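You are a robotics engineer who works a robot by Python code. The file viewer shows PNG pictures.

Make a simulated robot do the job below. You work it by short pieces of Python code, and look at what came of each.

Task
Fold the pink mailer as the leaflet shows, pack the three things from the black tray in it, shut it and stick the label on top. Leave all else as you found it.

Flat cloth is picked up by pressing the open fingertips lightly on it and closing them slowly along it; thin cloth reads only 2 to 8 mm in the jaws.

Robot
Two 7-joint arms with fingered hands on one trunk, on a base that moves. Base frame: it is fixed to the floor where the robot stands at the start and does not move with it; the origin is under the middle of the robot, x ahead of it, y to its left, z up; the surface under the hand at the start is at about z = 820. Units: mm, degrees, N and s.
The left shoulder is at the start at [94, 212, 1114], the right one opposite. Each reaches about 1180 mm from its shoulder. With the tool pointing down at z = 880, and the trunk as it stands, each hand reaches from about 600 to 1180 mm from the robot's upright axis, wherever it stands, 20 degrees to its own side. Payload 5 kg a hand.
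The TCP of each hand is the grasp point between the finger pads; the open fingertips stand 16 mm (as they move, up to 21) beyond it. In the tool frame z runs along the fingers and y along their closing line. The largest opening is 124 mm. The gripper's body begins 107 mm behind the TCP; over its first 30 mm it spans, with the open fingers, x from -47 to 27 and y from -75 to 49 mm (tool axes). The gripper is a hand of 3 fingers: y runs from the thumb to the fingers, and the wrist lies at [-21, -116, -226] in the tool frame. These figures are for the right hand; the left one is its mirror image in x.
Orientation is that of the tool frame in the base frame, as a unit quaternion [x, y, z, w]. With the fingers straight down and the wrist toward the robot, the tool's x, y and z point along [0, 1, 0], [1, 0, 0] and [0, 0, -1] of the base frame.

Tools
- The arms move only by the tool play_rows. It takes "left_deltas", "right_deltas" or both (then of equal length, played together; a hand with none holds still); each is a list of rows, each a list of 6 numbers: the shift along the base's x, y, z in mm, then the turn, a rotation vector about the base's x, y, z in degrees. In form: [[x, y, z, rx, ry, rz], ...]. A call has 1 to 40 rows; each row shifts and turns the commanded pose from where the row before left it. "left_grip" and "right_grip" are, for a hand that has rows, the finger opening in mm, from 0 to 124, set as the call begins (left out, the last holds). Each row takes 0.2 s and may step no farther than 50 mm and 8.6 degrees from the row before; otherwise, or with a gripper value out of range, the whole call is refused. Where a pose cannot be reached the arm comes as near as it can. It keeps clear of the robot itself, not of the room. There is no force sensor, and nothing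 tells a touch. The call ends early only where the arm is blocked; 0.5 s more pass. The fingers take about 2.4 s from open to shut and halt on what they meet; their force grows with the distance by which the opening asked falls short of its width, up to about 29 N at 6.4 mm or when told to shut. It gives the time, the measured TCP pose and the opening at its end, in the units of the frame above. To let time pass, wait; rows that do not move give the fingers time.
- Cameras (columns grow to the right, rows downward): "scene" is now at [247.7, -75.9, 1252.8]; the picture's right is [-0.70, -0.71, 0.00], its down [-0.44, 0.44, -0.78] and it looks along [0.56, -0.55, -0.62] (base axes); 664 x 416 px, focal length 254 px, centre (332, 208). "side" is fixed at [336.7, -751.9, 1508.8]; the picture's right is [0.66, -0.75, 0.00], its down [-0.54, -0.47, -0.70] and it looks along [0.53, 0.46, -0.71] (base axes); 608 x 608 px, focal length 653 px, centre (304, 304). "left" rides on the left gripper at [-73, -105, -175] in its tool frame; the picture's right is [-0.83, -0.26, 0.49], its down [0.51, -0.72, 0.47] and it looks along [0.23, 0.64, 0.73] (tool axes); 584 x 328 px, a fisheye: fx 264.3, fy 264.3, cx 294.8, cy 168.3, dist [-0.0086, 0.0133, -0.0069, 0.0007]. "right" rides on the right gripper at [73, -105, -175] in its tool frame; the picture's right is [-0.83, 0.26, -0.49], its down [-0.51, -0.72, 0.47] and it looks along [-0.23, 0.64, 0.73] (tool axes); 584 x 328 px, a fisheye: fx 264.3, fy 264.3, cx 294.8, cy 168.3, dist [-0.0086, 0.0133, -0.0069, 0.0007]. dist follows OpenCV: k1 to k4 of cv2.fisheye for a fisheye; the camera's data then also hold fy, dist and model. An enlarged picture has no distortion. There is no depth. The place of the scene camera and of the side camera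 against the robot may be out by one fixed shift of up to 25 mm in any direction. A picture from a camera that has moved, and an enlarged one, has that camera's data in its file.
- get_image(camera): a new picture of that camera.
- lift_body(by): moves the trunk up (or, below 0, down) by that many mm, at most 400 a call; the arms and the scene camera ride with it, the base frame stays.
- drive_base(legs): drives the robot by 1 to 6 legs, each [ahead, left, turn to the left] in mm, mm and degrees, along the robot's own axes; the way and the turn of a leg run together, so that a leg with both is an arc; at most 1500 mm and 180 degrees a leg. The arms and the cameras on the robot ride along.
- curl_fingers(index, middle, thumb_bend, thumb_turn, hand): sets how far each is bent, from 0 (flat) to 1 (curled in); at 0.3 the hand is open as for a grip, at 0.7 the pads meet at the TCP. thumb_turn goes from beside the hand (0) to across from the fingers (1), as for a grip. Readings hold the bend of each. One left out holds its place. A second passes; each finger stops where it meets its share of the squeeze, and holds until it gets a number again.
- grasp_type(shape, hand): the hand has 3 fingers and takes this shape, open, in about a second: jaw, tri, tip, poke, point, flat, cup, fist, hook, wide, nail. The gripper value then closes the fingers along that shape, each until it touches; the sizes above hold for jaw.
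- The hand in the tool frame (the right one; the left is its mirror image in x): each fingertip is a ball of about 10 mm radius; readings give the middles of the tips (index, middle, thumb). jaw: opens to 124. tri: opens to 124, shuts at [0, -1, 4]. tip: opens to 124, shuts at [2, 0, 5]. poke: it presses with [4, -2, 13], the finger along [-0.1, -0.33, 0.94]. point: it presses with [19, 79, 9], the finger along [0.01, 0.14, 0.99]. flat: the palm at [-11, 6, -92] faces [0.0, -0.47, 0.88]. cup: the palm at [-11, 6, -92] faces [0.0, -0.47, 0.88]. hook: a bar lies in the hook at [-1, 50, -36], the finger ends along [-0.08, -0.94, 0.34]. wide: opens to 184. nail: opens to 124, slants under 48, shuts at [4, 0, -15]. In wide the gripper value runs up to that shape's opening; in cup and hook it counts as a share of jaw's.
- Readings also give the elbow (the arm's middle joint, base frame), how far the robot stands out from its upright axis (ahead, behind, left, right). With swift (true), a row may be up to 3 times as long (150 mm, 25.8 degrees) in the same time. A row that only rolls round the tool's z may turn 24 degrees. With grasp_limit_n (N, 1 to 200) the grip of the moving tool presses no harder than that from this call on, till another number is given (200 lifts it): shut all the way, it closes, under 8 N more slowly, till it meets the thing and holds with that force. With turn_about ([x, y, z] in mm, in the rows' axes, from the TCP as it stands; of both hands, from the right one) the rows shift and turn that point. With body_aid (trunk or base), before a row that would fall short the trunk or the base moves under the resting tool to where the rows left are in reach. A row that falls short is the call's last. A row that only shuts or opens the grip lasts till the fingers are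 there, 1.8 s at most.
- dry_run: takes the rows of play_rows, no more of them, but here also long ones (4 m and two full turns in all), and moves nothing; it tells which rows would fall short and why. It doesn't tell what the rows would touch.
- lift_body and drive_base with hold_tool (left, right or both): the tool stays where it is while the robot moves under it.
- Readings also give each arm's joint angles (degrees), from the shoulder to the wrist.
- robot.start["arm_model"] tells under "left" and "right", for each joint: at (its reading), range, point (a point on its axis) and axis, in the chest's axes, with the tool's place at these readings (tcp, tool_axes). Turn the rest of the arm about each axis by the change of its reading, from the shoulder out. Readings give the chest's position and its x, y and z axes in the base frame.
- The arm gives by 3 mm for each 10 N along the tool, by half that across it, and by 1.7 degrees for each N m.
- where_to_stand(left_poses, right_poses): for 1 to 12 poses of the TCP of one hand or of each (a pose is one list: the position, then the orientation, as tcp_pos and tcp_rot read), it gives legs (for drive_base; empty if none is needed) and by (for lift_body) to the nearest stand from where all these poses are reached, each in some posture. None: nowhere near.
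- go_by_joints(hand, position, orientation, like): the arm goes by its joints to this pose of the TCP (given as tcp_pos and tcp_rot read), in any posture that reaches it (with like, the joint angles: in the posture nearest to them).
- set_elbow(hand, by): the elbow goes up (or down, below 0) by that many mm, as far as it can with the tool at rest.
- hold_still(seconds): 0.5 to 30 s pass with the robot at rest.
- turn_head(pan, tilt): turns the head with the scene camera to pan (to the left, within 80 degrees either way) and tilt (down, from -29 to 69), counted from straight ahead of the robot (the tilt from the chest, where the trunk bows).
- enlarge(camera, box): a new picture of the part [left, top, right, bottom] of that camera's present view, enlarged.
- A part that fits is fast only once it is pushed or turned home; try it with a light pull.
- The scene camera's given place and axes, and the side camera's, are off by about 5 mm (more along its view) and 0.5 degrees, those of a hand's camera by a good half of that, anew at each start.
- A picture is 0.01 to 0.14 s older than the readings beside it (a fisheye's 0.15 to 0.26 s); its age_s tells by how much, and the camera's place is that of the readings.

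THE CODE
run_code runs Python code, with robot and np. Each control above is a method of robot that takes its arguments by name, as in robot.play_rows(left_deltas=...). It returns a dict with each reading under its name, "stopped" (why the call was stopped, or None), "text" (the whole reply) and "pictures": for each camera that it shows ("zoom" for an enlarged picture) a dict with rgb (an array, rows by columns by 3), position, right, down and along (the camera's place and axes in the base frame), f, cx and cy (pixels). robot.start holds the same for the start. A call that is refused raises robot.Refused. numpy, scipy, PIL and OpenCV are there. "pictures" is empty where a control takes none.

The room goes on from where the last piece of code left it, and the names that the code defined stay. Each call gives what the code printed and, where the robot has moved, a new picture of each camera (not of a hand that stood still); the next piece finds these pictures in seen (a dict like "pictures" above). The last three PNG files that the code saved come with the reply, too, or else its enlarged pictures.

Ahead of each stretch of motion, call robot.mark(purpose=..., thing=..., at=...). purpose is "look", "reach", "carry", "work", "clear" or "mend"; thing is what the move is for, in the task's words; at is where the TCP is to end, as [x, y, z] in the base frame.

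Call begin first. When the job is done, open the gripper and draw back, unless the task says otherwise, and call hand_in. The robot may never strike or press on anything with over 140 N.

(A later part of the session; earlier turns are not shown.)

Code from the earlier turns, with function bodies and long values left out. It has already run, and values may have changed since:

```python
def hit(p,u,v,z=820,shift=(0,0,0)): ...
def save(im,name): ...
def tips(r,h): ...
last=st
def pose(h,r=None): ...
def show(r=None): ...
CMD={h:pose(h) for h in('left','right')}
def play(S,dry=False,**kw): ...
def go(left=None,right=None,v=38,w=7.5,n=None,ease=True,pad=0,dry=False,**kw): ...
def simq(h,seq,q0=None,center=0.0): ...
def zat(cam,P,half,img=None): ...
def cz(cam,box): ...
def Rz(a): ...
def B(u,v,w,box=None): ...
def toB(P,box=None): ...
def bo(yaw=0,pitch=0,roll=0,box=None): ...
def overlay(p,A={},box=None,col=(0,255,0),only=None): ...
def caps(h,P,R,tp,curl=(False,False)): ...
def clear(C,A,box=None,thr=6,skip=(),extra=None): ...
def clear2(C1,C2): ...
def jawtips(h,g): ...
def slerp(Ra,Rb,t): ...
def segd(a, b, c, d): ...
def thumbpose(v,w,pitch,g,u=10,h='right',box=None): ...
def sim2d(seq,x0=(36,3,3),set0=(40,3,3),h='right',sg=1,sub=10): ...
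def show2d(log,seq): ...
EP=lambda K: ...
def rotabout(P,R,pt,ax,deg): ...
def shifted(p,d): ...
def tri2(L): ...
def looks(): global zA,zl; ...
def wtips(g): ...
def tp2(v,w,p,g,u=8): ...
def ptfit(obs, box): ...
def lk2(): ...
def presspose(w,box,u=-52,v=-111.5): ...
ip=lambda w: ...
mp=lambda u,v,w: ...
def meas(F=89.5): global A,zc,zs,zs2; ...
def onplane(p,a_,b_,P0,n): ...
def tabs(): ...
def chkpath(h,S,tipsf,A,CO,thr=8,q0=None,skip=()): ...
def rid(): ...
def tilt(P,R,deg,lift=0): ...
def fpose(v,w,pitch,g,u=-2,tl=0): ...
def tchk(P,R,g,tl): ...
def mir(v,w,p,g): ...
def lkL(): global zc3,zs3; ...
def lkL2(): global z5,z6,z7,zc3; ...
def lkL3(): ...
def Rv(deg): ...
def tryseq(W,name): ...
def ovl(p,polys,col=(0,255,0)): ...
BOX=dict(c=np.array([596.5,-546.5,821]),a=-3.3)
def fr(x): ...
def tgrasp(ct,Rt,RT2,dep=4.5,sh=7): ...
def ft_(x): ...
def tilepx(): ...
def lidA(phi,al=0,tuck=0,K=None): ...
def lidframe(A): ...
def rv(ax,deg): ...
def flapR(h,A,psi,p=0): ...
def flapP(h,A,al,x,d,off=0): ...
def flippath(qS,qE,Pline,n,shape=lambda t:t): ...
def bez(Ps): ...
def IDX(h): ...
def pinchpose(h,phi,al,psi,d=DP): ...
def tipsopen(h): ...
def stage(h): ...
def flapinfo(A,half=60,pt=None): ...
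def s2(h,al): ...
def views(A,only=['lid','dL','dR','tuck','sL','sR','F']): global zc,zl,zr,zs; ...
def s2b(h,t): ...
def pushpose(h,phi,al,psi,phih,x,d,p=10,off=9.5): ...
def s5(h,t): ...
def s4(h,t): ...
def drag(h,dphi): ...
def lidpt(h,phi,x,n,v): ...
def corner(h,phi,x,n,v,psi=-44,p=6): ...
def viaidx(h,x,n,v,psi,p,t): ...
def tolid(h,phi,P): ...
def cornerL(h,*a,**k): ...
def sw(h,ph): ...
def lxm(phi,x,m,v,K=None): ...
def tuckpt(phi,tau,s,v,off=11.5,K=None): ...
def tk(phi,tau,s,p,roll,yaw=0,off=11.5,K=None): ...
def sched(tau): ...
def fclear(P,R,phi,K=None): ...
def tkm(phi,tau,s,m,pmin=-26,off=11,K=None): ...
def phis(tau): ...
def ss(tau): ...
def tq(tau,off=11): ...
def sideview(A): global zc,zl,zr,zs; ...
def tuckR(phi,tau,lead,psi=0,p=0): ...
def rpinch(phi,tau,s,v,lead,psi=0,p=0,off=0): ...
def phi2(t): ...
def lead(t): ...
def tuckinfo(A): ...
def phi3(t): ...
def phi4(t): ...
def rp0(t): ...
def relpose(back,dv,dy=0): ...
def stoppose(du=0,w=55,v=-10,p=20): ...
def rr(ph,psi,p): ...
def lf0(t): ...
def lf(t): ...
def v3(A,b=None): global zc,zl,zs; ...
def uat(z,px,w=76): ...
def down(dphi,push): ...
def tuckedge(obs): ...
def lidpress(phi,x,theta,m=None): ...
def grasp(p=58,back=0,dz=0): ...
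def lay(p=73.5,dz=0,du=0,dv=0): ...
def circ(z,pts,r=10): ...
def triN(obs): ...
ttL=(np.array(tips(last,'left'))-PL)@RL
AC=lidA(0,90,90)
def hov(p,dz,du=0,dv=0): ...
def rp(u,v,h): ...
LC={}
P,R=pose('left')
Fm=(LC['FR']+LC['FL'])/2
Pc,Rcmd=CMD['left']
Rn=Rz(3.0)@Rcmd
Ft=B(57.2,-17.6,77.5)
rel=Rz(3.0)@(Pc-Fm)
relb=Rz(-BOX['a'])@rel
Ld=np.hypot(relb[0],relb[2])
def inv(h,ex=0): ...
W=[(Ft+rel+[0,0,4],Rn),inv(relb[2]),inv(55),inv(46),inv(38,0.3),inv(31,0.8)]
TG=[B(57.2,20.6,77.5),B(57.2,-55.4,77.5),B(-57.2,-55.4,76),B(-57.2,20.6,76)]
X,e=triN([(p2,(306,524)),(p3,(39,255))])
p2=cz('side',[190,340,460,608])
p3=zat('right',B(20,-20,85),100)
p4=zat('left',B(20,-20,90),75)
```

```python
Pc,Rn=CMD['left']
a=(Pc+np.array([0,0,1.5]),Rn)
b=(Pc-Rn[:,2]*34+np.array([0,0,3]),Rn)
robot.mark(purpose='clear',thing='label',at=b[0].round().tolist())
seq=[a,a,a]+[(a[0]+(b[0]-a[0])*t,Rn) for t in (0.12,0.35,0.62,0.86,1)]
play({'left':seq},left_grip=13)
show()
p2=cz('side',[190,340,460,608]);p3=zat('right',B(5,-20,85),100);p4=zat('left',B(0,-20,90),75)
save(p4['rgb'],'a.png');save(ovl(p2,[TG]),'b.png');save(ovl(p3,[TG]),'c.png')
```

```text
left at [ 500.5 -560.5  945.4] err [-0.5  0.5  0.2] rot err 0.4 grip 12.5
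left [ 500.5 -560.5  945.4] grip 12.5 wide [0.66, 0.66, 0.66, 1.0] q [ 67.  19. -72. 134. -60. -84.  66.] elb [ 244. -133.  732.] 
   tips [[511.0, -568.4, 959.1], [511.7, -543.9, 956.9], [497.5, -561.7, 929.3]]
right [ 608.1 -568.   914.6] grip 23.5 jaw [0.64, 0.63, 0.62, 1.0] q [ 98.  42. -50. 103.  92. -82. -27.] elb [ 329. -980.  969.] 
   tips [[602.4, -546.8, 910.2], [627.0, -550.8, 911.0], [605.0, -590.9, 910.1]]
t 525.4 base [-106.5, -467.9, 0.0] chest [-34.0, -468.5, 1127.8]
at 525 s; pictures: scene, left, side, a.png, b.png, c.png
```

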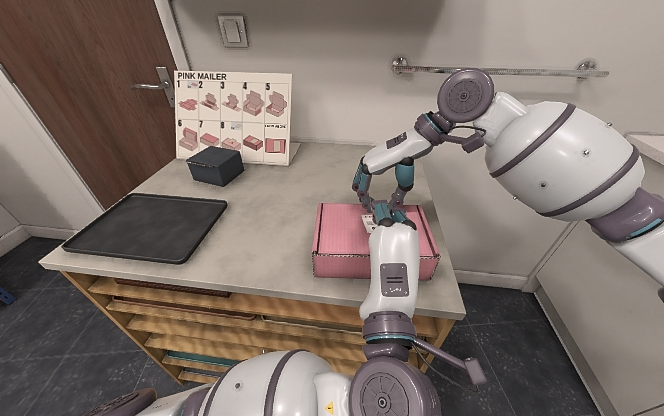

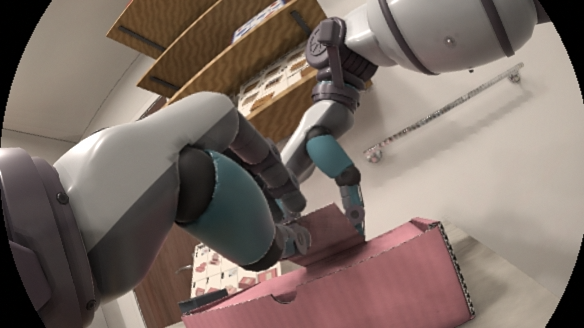

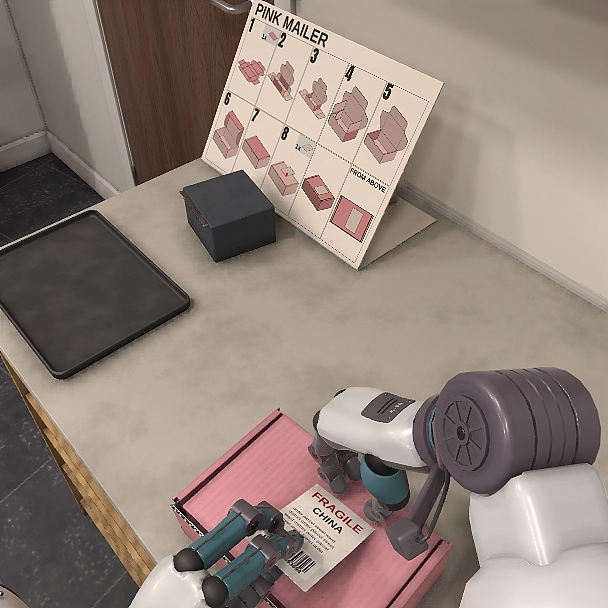

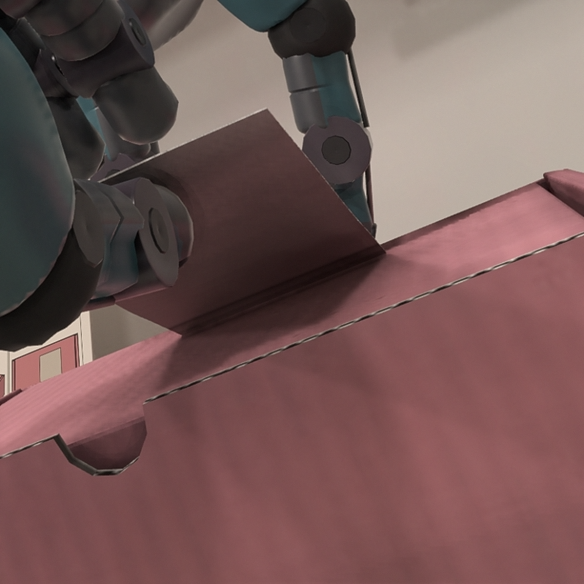

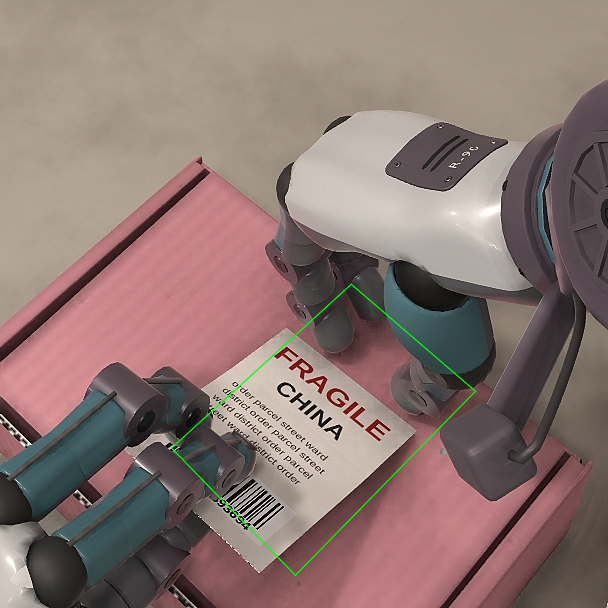

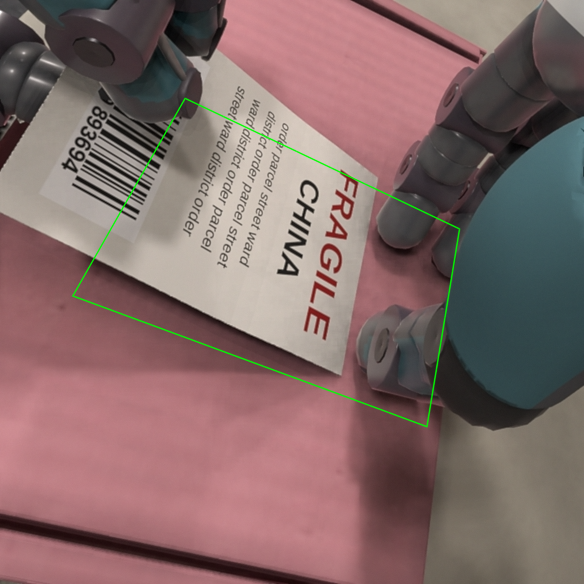

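```python
Tt=np.array(tips(last,'left'))[2]
pa=zat('left',Tt+[5,0,8],38);pb=zat('right',Tt+[10,0,8],50);pc=zat('side',Tt+[15,0,0],60)
save(pa['rgb'],'a.png');save(pb['rgb'],'b.png');save(pc['rgb'],'c.png')
P,R=pose('left')
for k,o in {'NR':[(p2,(260,572)),(p4,(267,109))],'FR':[(p2,(415,431)),(p3,(340,375)),(p4,(386,252))],'FL':[(p2,(286,327)),(p3,(377,179))]}.items():
    X,e=triN(o);LC[k]=X;print(k,toB(X).round(1),e,'tool',((X-P)@R).round(1))
print('box in side',toB(hit(p2,208,171,821+77)).round(1),toB(hit(p2,565,457,821+77)).round(1))
```

```text
NR [-78.3 -57.2 120.3] [0.4, 0.4] tool [-40.3  -9.3  -4.6]
FR [ 25.1 -49.2  74.6] [0.8, 0.1, 0.9] tool [-33.9 -12.3 108.5]
FL [20.  27.1 74.4] [0.4, 0.4] tool [ 42.4  -8.2 105.2]
box in side [ 53.1 115.5  77. ] [  61.5 -102.3   77. ]
at 525 s; pictures: a.png, b.png, c.png
```

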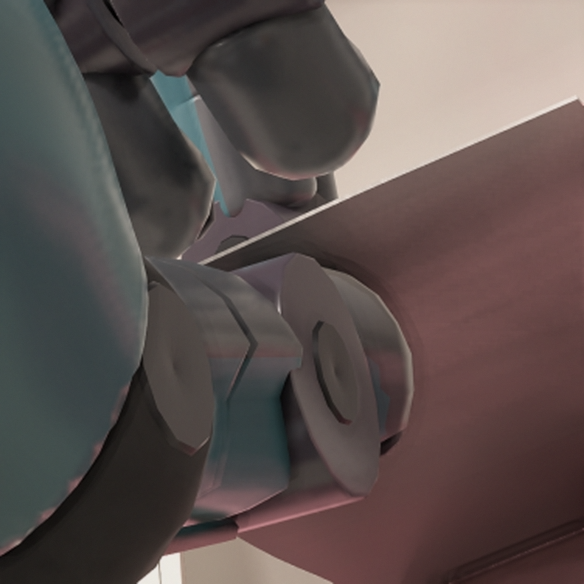

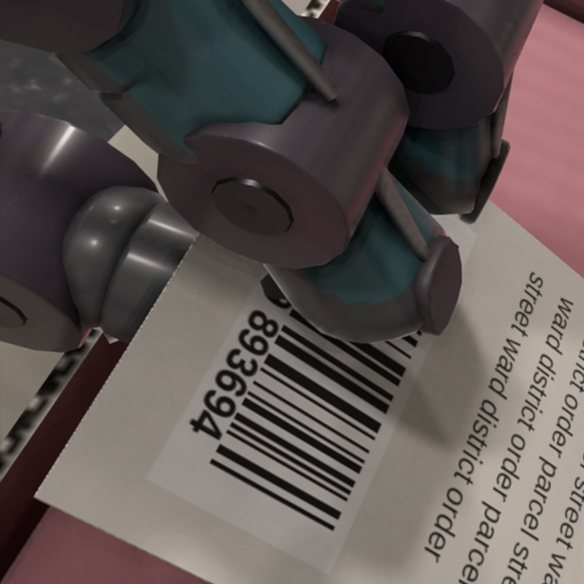

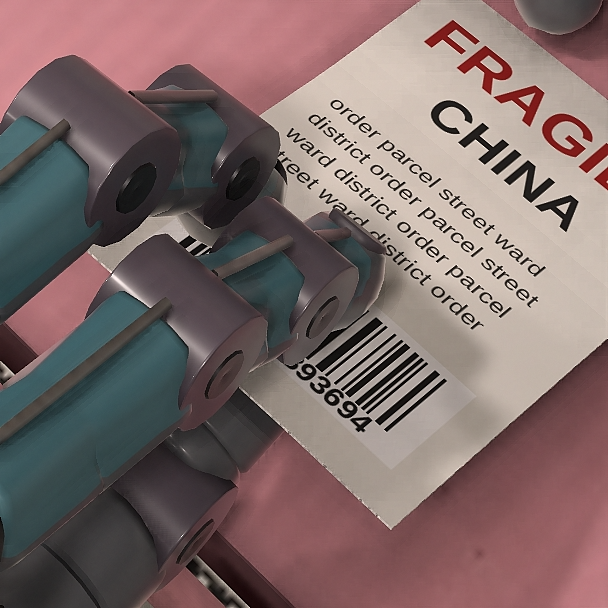

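```python
BOX['c']=BOX['c']+Rz(BOX['a'])@np.array([-19.3,4.4,0]);BOX['a']=-2.96;print(BOX)
for k,X in LC.items():print(k,toB(X).round(1))
print('box in side',toB(hit(p2,208,171,821+77)).round(1),toB(hit(p2,565,457,821+77)).round(1))
print('TCP',toB(pose('left')[0]).round(1),'tips',[toB(np.array(t)).round(1) for t in tips(last,'left')])
print('R tips',[toB(np.array(t)).round(1) for t in tips(last,'right')])
TG=[B(57.2,17.8,77.5),B(57.2,-58.3,77.5),B(-57.2,-58.3,76),B(-57.2,17.8,76)]
p2=cz('side',[160,350,460,608]);p1=cz('scene',[300,170,460,290]);p4=zat('left',B(-30,-40,80),110)
save(overlay(p2,AC,only=['lid','F','oL','oR']),'a.png');save(overlay(p1,AC,only=['lid','F','oL','oR']),'b.png');save(overlay(p4,AC,only=['lid','F','oL','oR']),'c.png')
```

```text
{'c': array([ 555.1, -544.2,  821. ]), 'a': -2.96}
FR [ 42.8 -54.8  74.6]
NR [-60.8 -59.9 120.3]
FL [40.  21.6 74.4]
box in side [ 75.5 109.   77. ] [  77.7 -108.9   77. ]
TCP [-53.7 -19.1 124.4] tips [array([-42.8, -26.5, 138.1]), array([-43.3,  -2. , 135.9]), array([-56.6, -20.5, 108.3])]
R tips [array([47.3, -0.1, 89.2]), array([72.2, -2.8, 90. ]), array([ 52.2, -44.1,  89.1])]
at 525 s; pictures: a.png, b.png, c.png
```

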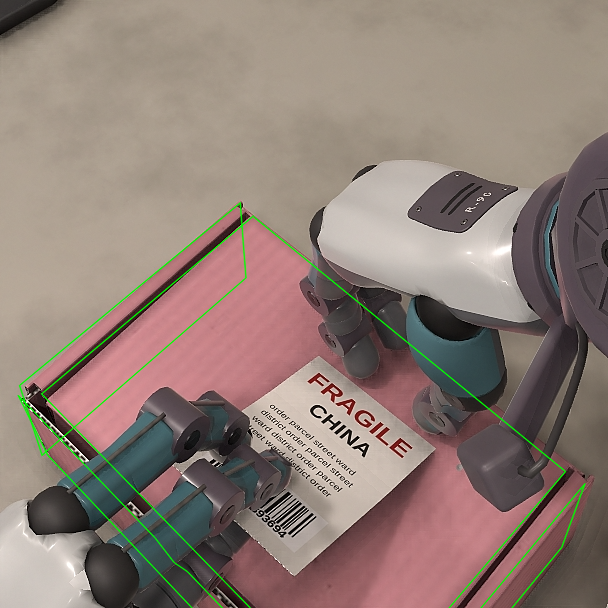

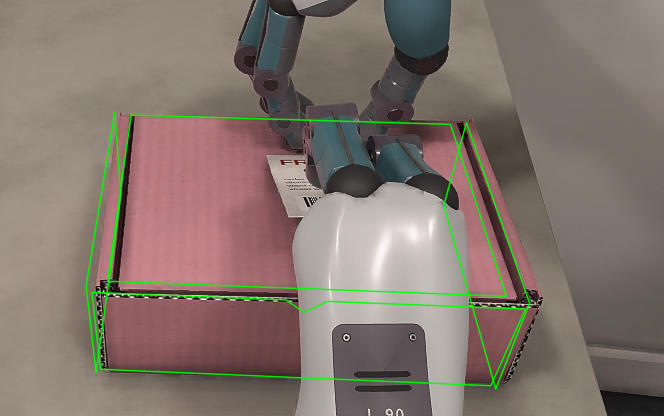

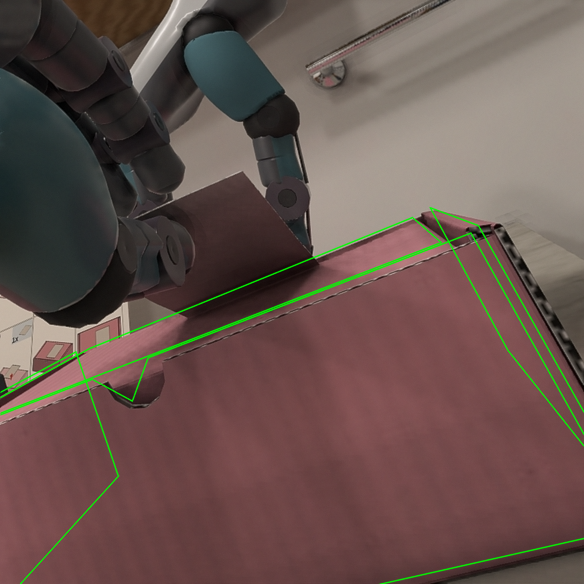

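```python
RP=bo(85,0,0)
Pc,Rn=CMD['left']
piv=np.array(tips(last,'left'))[2]+[0,0,10]
R2=Rz(-2.5)@Rn;P2=piv+Rz(-2.5)@(Pc-piv)+Rz(BOX['a'])@np.array([13.3,1.0,-7])
Pr,Rr=CMD['right']
robot.mark(purpose='mend',thing='label',at=P2.round().tolist())
hv=rp(42,-20,26)
sr=[(Pr+[0,0,12],Rr),(Pr+[0,0,24],Rr)]+[(Pr+[0,0,24]+(hv[0]-Pr-[0,0,24])*t,slerp(Rr,RP,t)) for t in (0.35,0.7,0.9,1,1)]
sl=[(Pc,Rn),(Pc,Rn)]+[(Pc+(P2-Pc)*t,slerp(Rn,R2,t)) for t in (0.15,0.4,0.65,0.87,1)]
play({'left':sl,'right':sr})
def look_label():
    global p2,p3,p4
    p2=cz('side',[170,360,440,608]);p3=zat('right',B(5,-20,85),100);p4=zat('left',B(0,-20,90),75)
    TG=[B(57.2,17.8,77.5),B(57.2,-58.3,77.5),B(-57.2,-58.3,76),B(-57.2,17.8,76)]
    save(p4['rgb'],'a.png');save(ovl(p2,[TG]),'b.png');save(ovl(p3,[TG]),'c.png')
show();look_label()
```

```text
left at [ 513.5 -560.7  937.4] err [-0.9  0.2 -0.8] rot err 0.4 grip 15.0
right at [ 596.6 -563.9  940.3] err [0.6 2.4 0.8] rot err 0.4 grip 22.8
left [ 513.5 -560.7  937.4] grip 15.0 wide [0.66, 0.66, 0.64, 1.0] q [ 68.  21. -71. 133. -58. -81.  68.] elb [ 246. -116.  738.] 
   tips [[523.6, -569.1, 951.1], [525.4, -544.7, 948.9], [510.4, -562.6, 919.2]]
right [ 596.6 -563.9  940.3] grip 22.8 jaw [0.64, 0.63, 0.63, 1.0] q [ 99.  42. -48. 104.  93. -84. -26.] elb [ 332. -977.  978.] 
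   tips [[590.2, -542.9, 936.0], [615.0, -546.1, 936.8], [595.3, -586.0, 936.7]]
t 527.5 base [-106.4, -467.9, 0.0] chest [-33.9, -469.9, 1127.6]
at 528 s; pictures: scene, right, left, side, a.png, b.png, c.png
```

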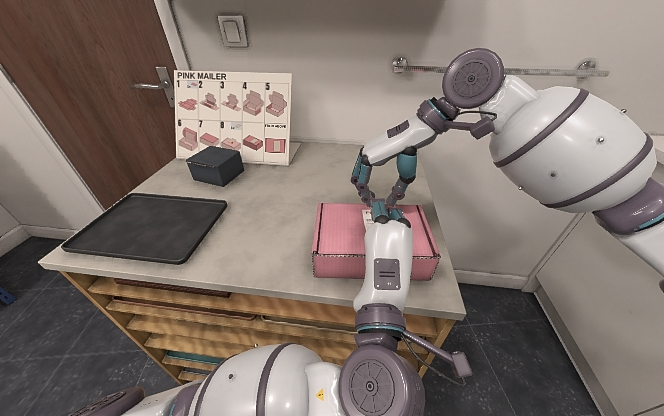

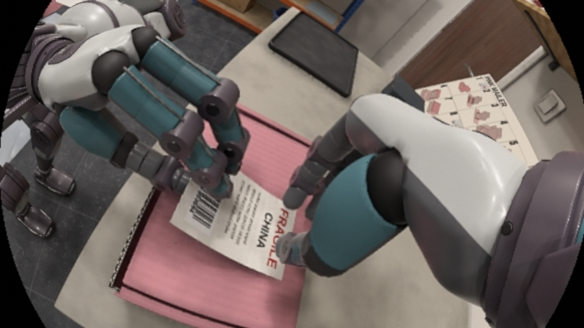

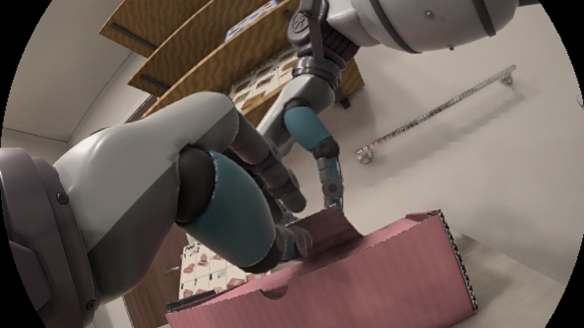

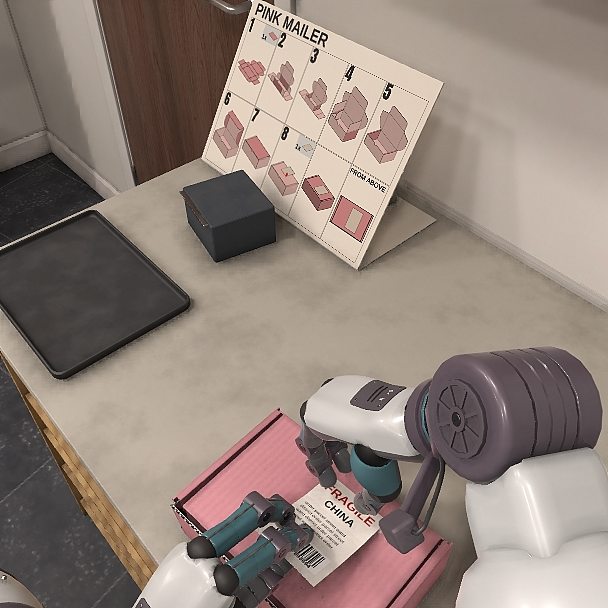

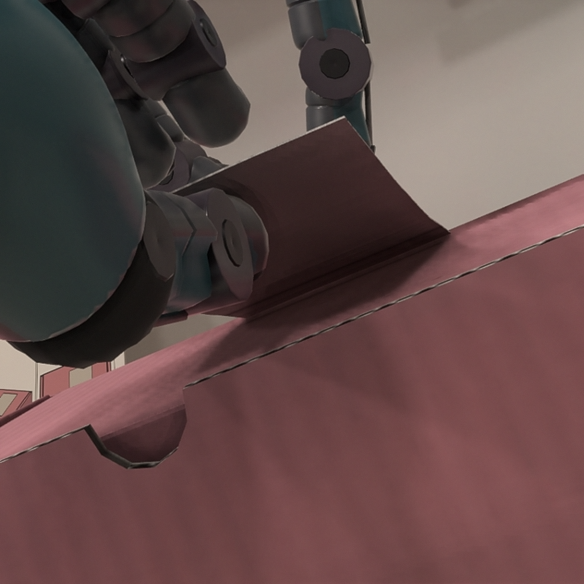

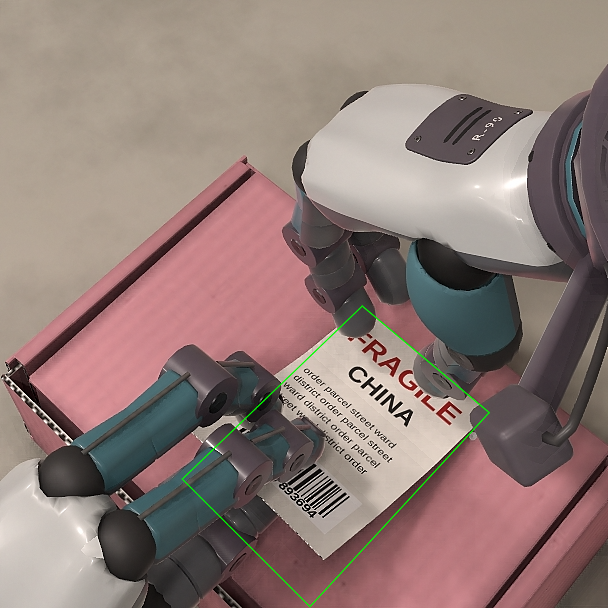

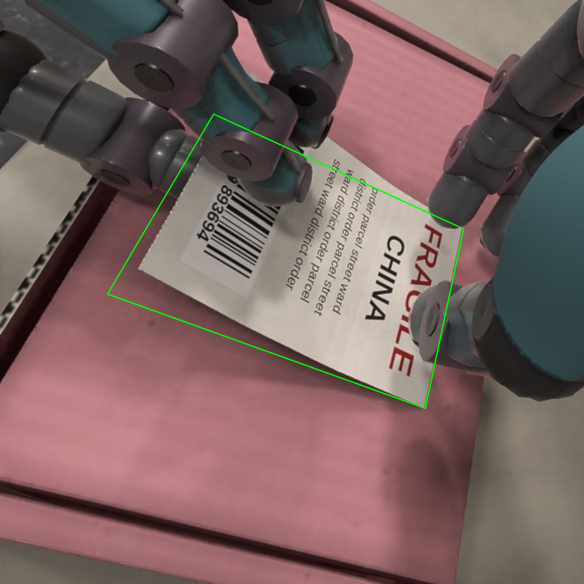

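```python
P,R=pose('left');tt=(np.array(tips(last,'left'))-P)@R;print(tt.round(1))
for k,o in {'NR':[(p2,(325,559)),(p3,(138,268)),(p4,(345,117))],'FR':[(p3,(426,407)),(p4,(450,232))]}.items():
    X,e=triN(o);LC[k]=X;print(k,toB(X).round(1),e,'tool',((X-P)@R).round(1))
print('box in side',toB(hit(p2,252,170,821+77)).round(1))
Tt=np.array(tips(last,'left'))[2];print(toB(Tt).round(1))
pa=zat('left',Tt+[0,0,0],45);pb=zat('right',Tt+[0,0,4],40);pc=zat('side',Tt+[0,0,0],50)
save(pa['rgb'],'a.png');save(pb['rgb'],'b.png');save(pc['rgb'],'c.png')
print(last['text'][:3000])
```

```text
[[ -8.5  16.2   5. ]
 [ 16.1  15.7   5.1]
 [ -0.9 -18.    4.2]]
NR [-50.1 -59.8 111.4] [0.8, 1.1, 1.3] tool [-40.9 -10.4  -4.8]
FR [ 58.4 -58.7  75.5] [1.3, 1.3] tool [-34.7  -2.2 109.1]
box in side [ 75.6 109.8  77. ]
[-43.6 -20.7  98.2]
time_s: 527.5
left_tcp_pos: [513.5, -560.7, 937.4]
left_tcp_rot: [0.596, 0.577, 0.358, 0.428]
left_grip_width: 15.0
left_shape: wide
left_bend: [0.66, 0.66, 0.64, 1.0]
left_fingertips: [[-8.5, 16.2, 5.0], [16.1, 15.7, 5.1], [-0.9, -18.0, 4.2]]
left_joint angles: [67.7, 21.3, -70.9, 133.0, -58.3, -80.9, 68.5]
left_elbow: [245.5, -115.7, 737.8]
right_tcp_pos: [596.6, -563.9, 940.3]
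right_tcp_rot: [0.066, 0.998, 0.001, -0.001]
right_grip_width: 22.8
right_shape: jaw
right_bend: [0.64, 0.63, 0.63, 1.0]
right_fingertips: [[9.1, 20.0, 4.4], [-15.9, 20.1, 3.5], [-1.6, -22.1, 3.6]]
right_joint angles: [99.0, 41.5, -48.5, 104.5, 93.4, -83.8, -26.4]
right_elbow: [331.9, -976.9, 977.9]
left joints allow a turn about the tool's z of: [270.0, -120.0]
right joints allow a turn about the tool's z of: [210.0, -150.0]
trunk travel left (down, up): [-306.0, 258.0]
robot x, y, heading: [-106.4, -467.9, 0.0]
stands out: [770.0, 293.0, 441.0, 605.0]
chest position: [-33.9, -469.9, 1127.6]
chest axes: [[0.8225, 0.0005, -0.5688], [-0.0006, 1.0, 0.0], [0.5688, 0.0003, 0.8225]]
head pan, tilt: [0.0, 38.0]
at 528 s; pictures: a.png, b.png, c.png
```

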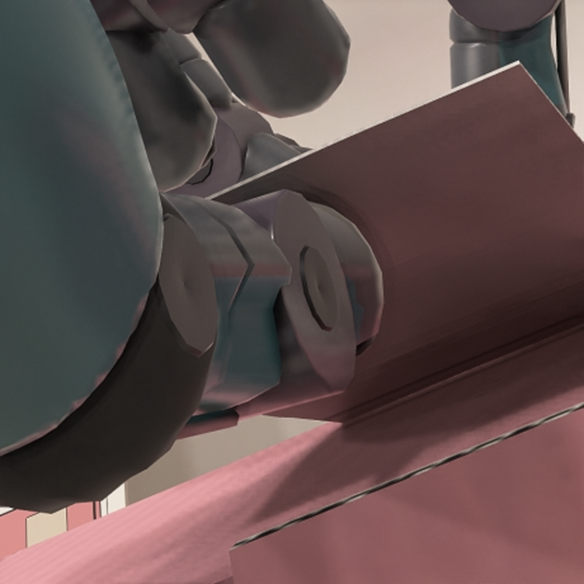

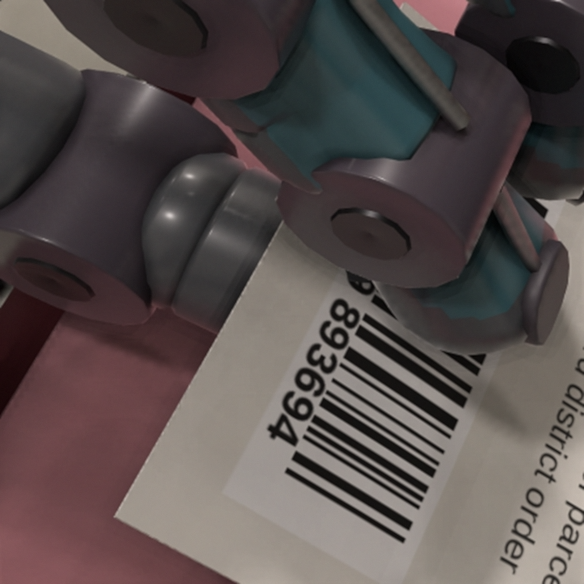

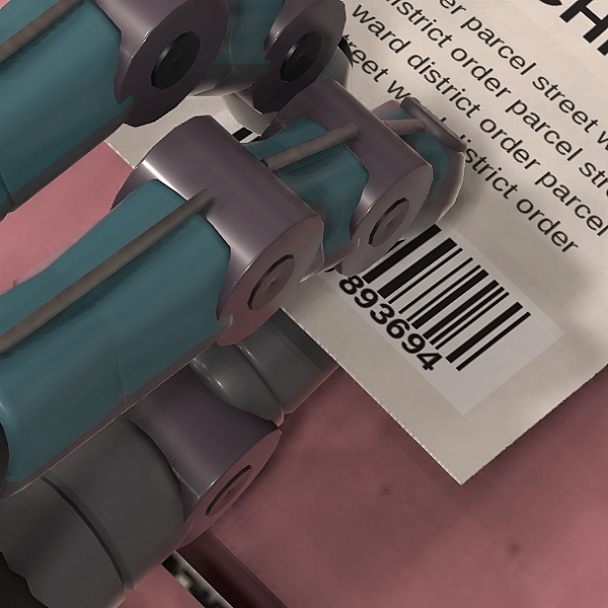

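```python
robot.mark(purpose='work',thing='label',at=rp(36,-22,-5)[0].round().tolist())
go(right=[rp(36,-22,7),rp(36,-22,-5)],v=7,pad=3)
show();look_label()
```

```text
right at [ 589.3 -567.   913.8] err [-0.6  1.   5.3] rot err 0.4 grip 20.5
left [ 513.  -560.6  937.6] grip 13.5 wide [0.66, 0.66, 0.65, 1.0] q [ 68.  21. -71. 133. -58. -81.  68.] elb [ 246. -116.  738.] 
   tips [[523.1, -569.0, 951.3], [524.9, -544.6, 949.1], [509.3, -561.7, 921.1]]
right [ 589.3 -567.   913.8] grip 20.5 jaw [0.64, 0.63, 0.64, 1.0] q [ 96.  42. -49. 106.  92. -82. -27.] elb [ 324. -980.  963.] 
   tips [[582.9, -546.0, 909.3], [606.3, -548.7, 908.6], [587.5, -587.4, 909.9]]
t 530.0 base [-106.4, -467.9, 0.0] chest [-33.2, -469.3, 1128.0]
at 530 s; pictures: scene, right, side, a.png, b.png, c.png
```

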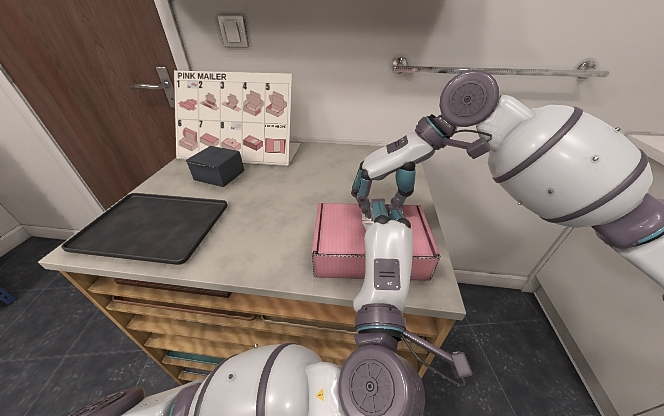

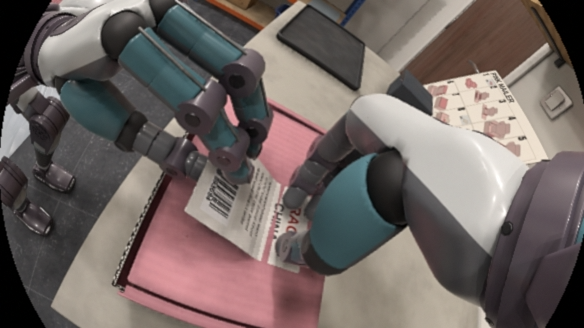

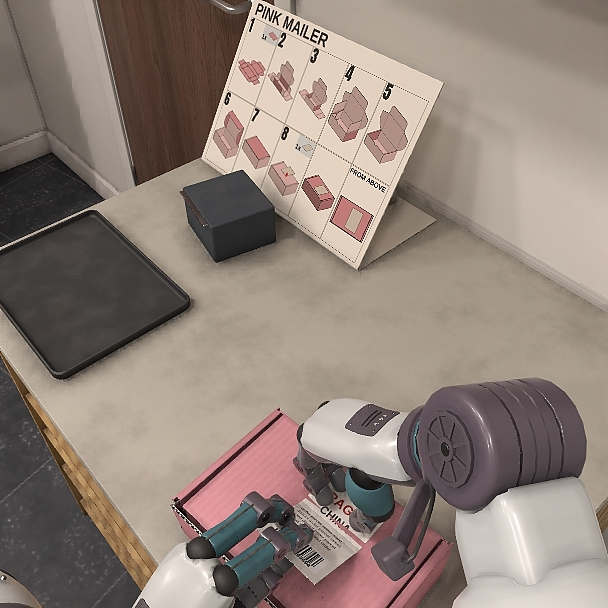

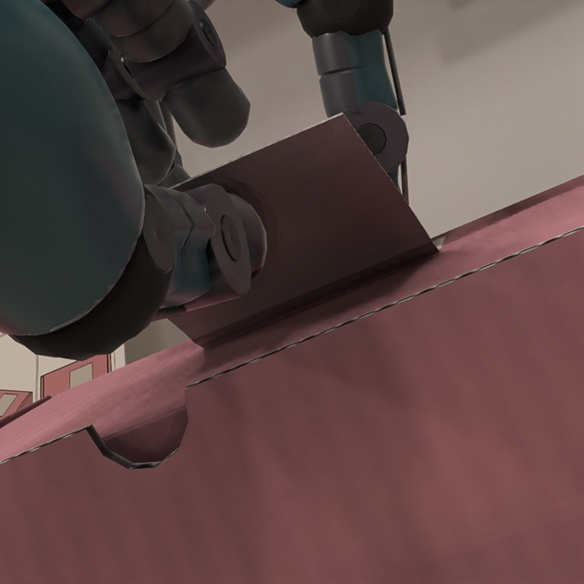

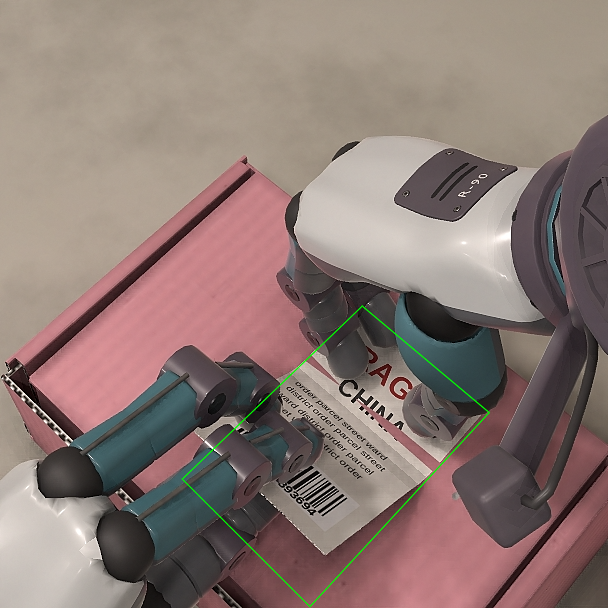

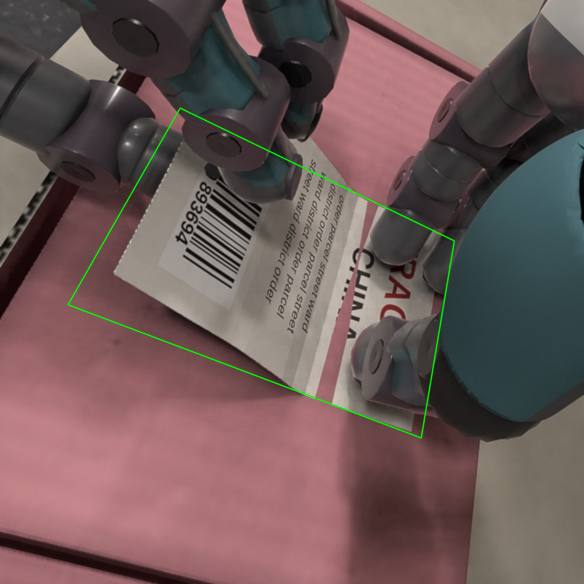

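```python
Pc,Rn=CMD['left']
d=-Rz(BOX['a'])@np.array([1,0,-0.1])
robot.mark(purpose='clear',thing='label',at=(Pc+d*5).round().tolist())
play({'left':[(Pc+d*t,Rn) for t in (1.5,3.3,5)]})
show();look_label()
```

```text
left at [ 508.8 -560.4  939.1] err [-0.6  0.2  0.4] rot err 0.4 grip 11.4
left [ 508.8 -560.4  939.1] grip 11.4 wide [0.66, 0.66, 0.66, 1.0] q [ 67.  21. -71. 133. -59. -81.  68.] elb [ 241. -114.  737.] 
   tips [[519.0, -568.8, 952.7], [520.7, -544.3, 950.6], [506.7, -561.5, 920.8]]
right [ 589.3 -566.9  913.7] grip 20.5 jaw [0.63, 0.63, 0.63, 1.0] q [ 96.  42. -49. 106.  92. -82. -27.] elb [ 322. -984.  962.] 
   tips [[585.1, -546.2, 909.1], [607.4, -549.4, 907.8], [586.1, -588.8, 909.7]]
t 531.1 base [-106.5, -467.9, 0.0] chest [-33.0, -469.4, 1128.0]
at 531 s; pictures: scene, left, side, a.png, b.png, c.png
```

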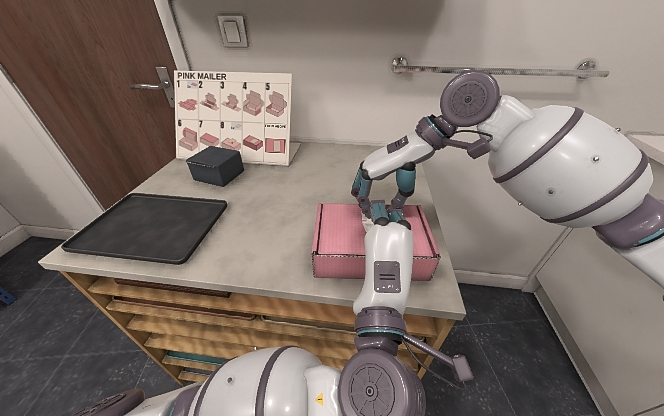

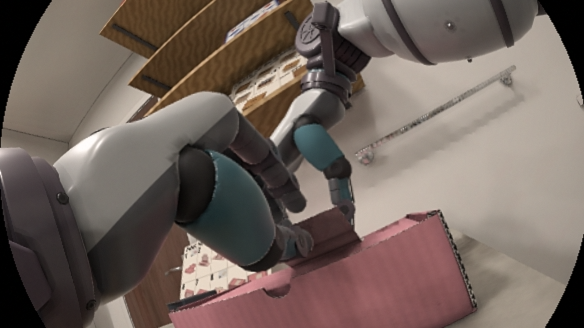

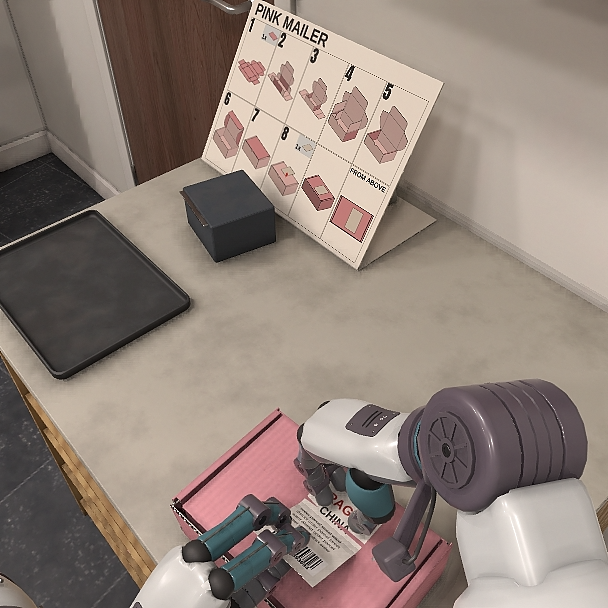

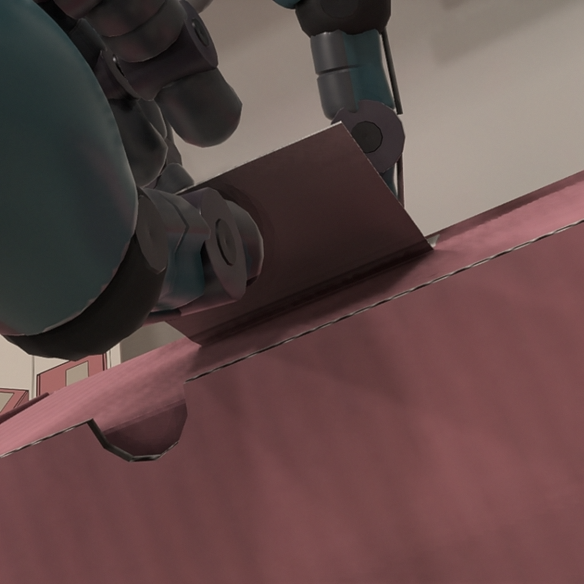

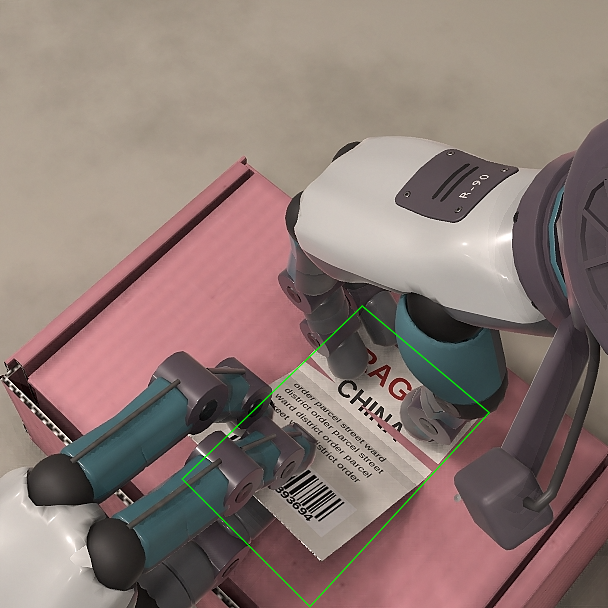

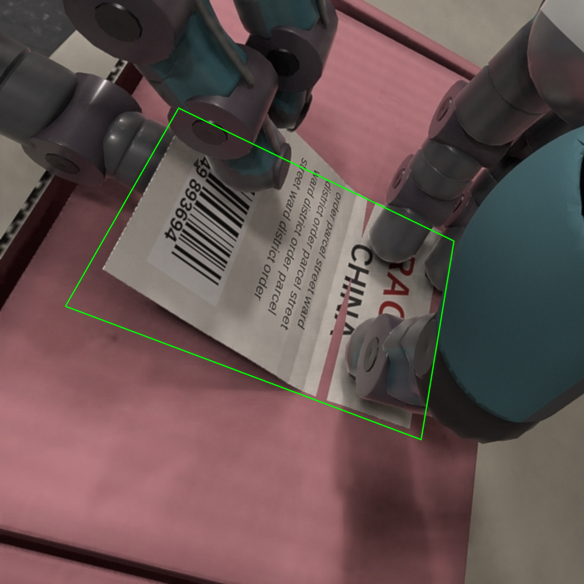

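```python
Pc,Rn=CMD['left'];Pr,Rr=CMD['right']
piv=np.array(tips(last,'left'))[2]
evb=Rz(BOX['a'])@np.array([0,1,0]);eub=Rz(BOX['a'])@np.array([1,0,0])
def roll(th,s,dz=0):
    Q=rv(evb,th);return (piv+Q@(Pc-piv)-eub*s+[0,0,dz],Q@Rn)
print(np.round(roll(10,0)[1][:,2],2))
sr=[(Pr+[0,0,-t],Rr) for t in (2.2,4.5,4.5,4.5,4.5,4.5,4.5,4.5)]
sl=[(Pc,Rn),(Pc,Rn)]+[roll(12*t,7*t,0) for t in (0.12,0.3,0.5,0.7,0.88,1)]
print(clear2(caps('left',*sl[-1],jawtips('left',13)),caps('right',*sr[-1],jawtips('right',22))))
for q,e_,m,el in simq('left',sl)[::3]: print(np.round(q),np.round(e_,1),np.round(m),np.round(el))
robot.mark(purpose='mend',thing='label',at=sl[-1][0].round().tolist())
play({'left':sl,'right':sr})
show();look_label()
```

```text
[ 0.8 -0.1 -0.5]
(47, 'middletip', 'index2')
[ 67.  21. -71. 133. -59. -81.  68.] 0.0 11.0 [ 240. -118.  736.]
[ 67.  20. -70. 134. -55. -83.  65.] 0.0 10.0 [ 243. -125.  735.]
[ 68.  18. -67. 136. -47. -87.  60.] 0.0 8.0 [ 249. -141.  735.]
left at [ 505.1 -558.8  936.7] err [-0.9  1.6 -1.1] rot err 0.6 grip 12.4
right at [ 588.3 -566.5  912.6] err [-1.6  1.5  8.6] rot err 0.2 grip 22.3
left [ 505.1 -558.8  936.7] grip 12.4 wide [0.66, 0.66, 0.66, 1.0] q [ 68.  18. -67. 137. -44. -88.  60.] elb [ 255. -141.  736.] 
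   tips [[517.8, -567.4, 947.9], [519.2, -542.9, 945.6], [499.1, -559.5, 921.2]]
right [ 588.3 -566.5  912.6] grip 22.3 jaw [0.63, 0.63, 0.63, 1.0] q [ 96.  42. -49. 106.  92. -82. -27.] elb [ 322. -983.  960.] 
   tips [[582.2, -544.2, 907.7], [606.4, -549.0, 906.7], [585.5, -588.6, 908.1]]
t 533.9 base [-106.4, -467.9, 0.0] chest [-35.2, -469.6, 1127.6]
at 534 s; pictures: scene, left, side, a.png, b.png, c.png
```

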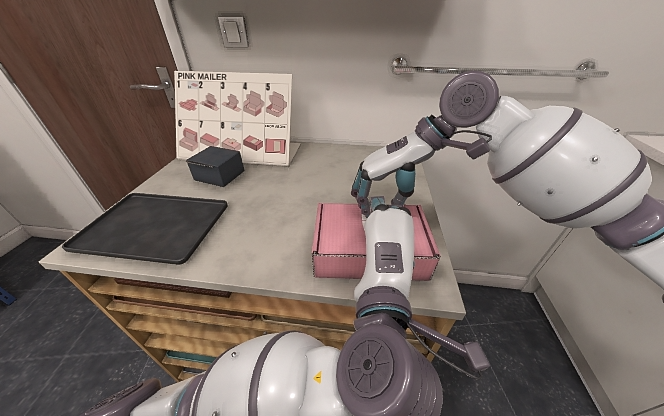

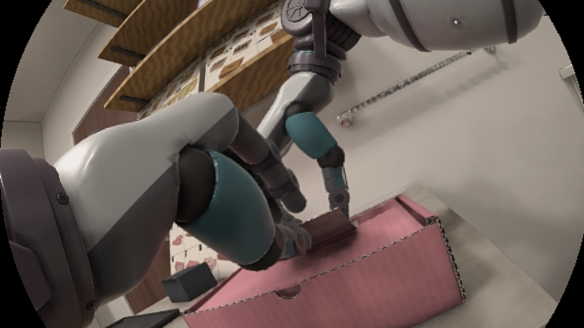

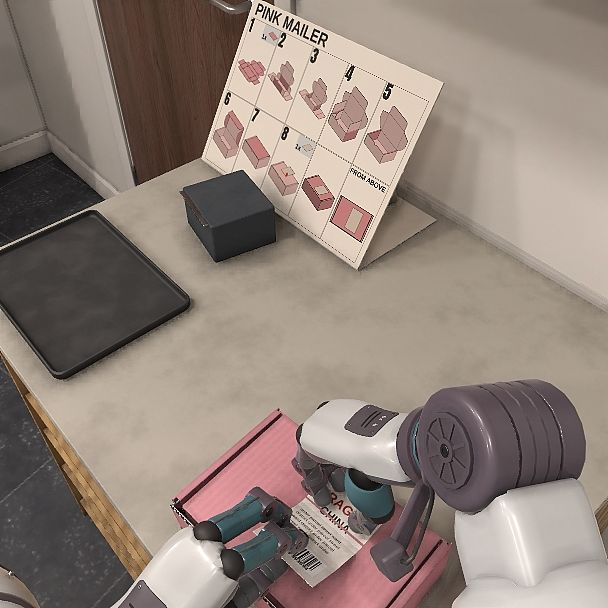

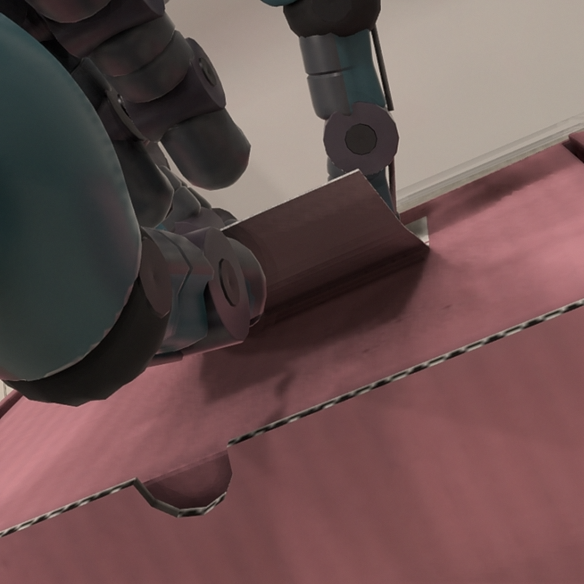

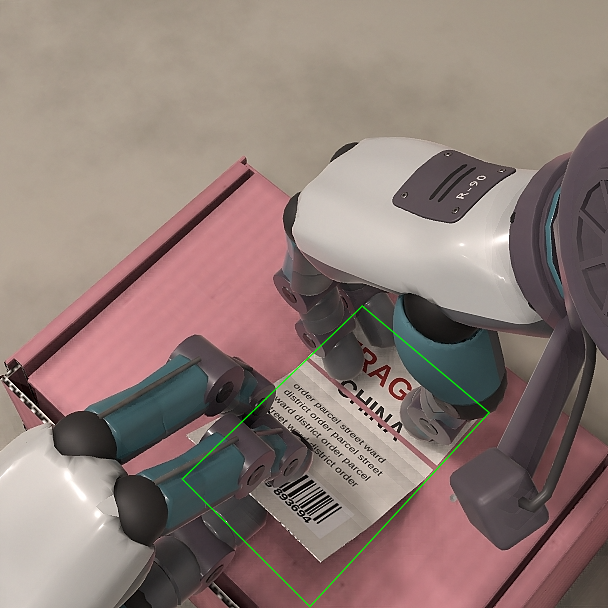

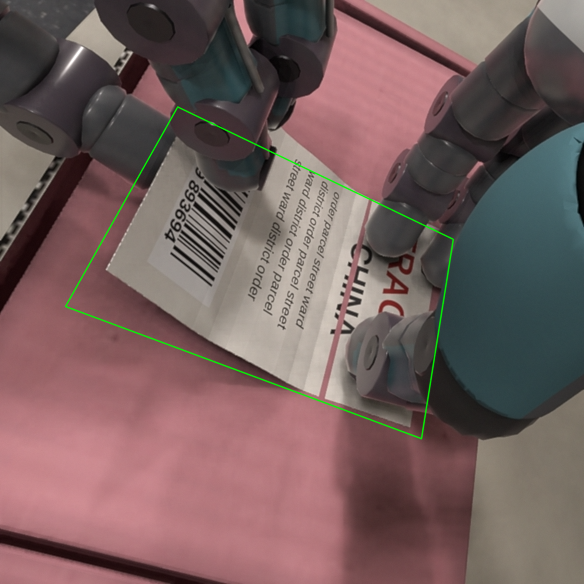

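```python
Pc,Rn=CMD['left']
tg=(Pc-eub*20+np.array([0,0,3]),Rn)
robot.mark(purpose='clear',thing='label',at=tg[0].round().tolist())
play({'left':[(Pc+(tg[0]-Pc)*t,Rn) for t in (0.15,0.35,0.6,0.85,1)]})
show();look_label()
```

```text
left at [ 485.3 -558.4  940.2] err [-0.8  1.  -0.6] rot err 0.6 grip 12.4
left [ 485.3 -558.4  940.2] grip 12.4 wide [0.66, 0.66, 0.66, 1.0] q [ 67.  18. -68. 139. -46. -90.  58.] elb [ 245. -145.  730.] 
   tips [[498.0, -567.0, 951.4], [499.4, -542.5, 949.1], [479.3, -559.1, 924.7]]
right [ 588.1 -566.8  913.6] grip 19.9 jaw [0.63, 0.63, 0.64, 1.0] q [ 96.  42. -49. 106.  92. -82. -27.] elb [ 322. -983.  960.] 
   tips [[582.0, -544.5, 908.6], [605.8, -548.4, 908.3], [584.6, -587.6, 910.4]]
t 535.4 base [-106.4, -467.9, 0.0] chest [-35.4, -469.7, 1127.6]
at 535 s; pictures: scene, left, side, a.png, b.png, c.png
```

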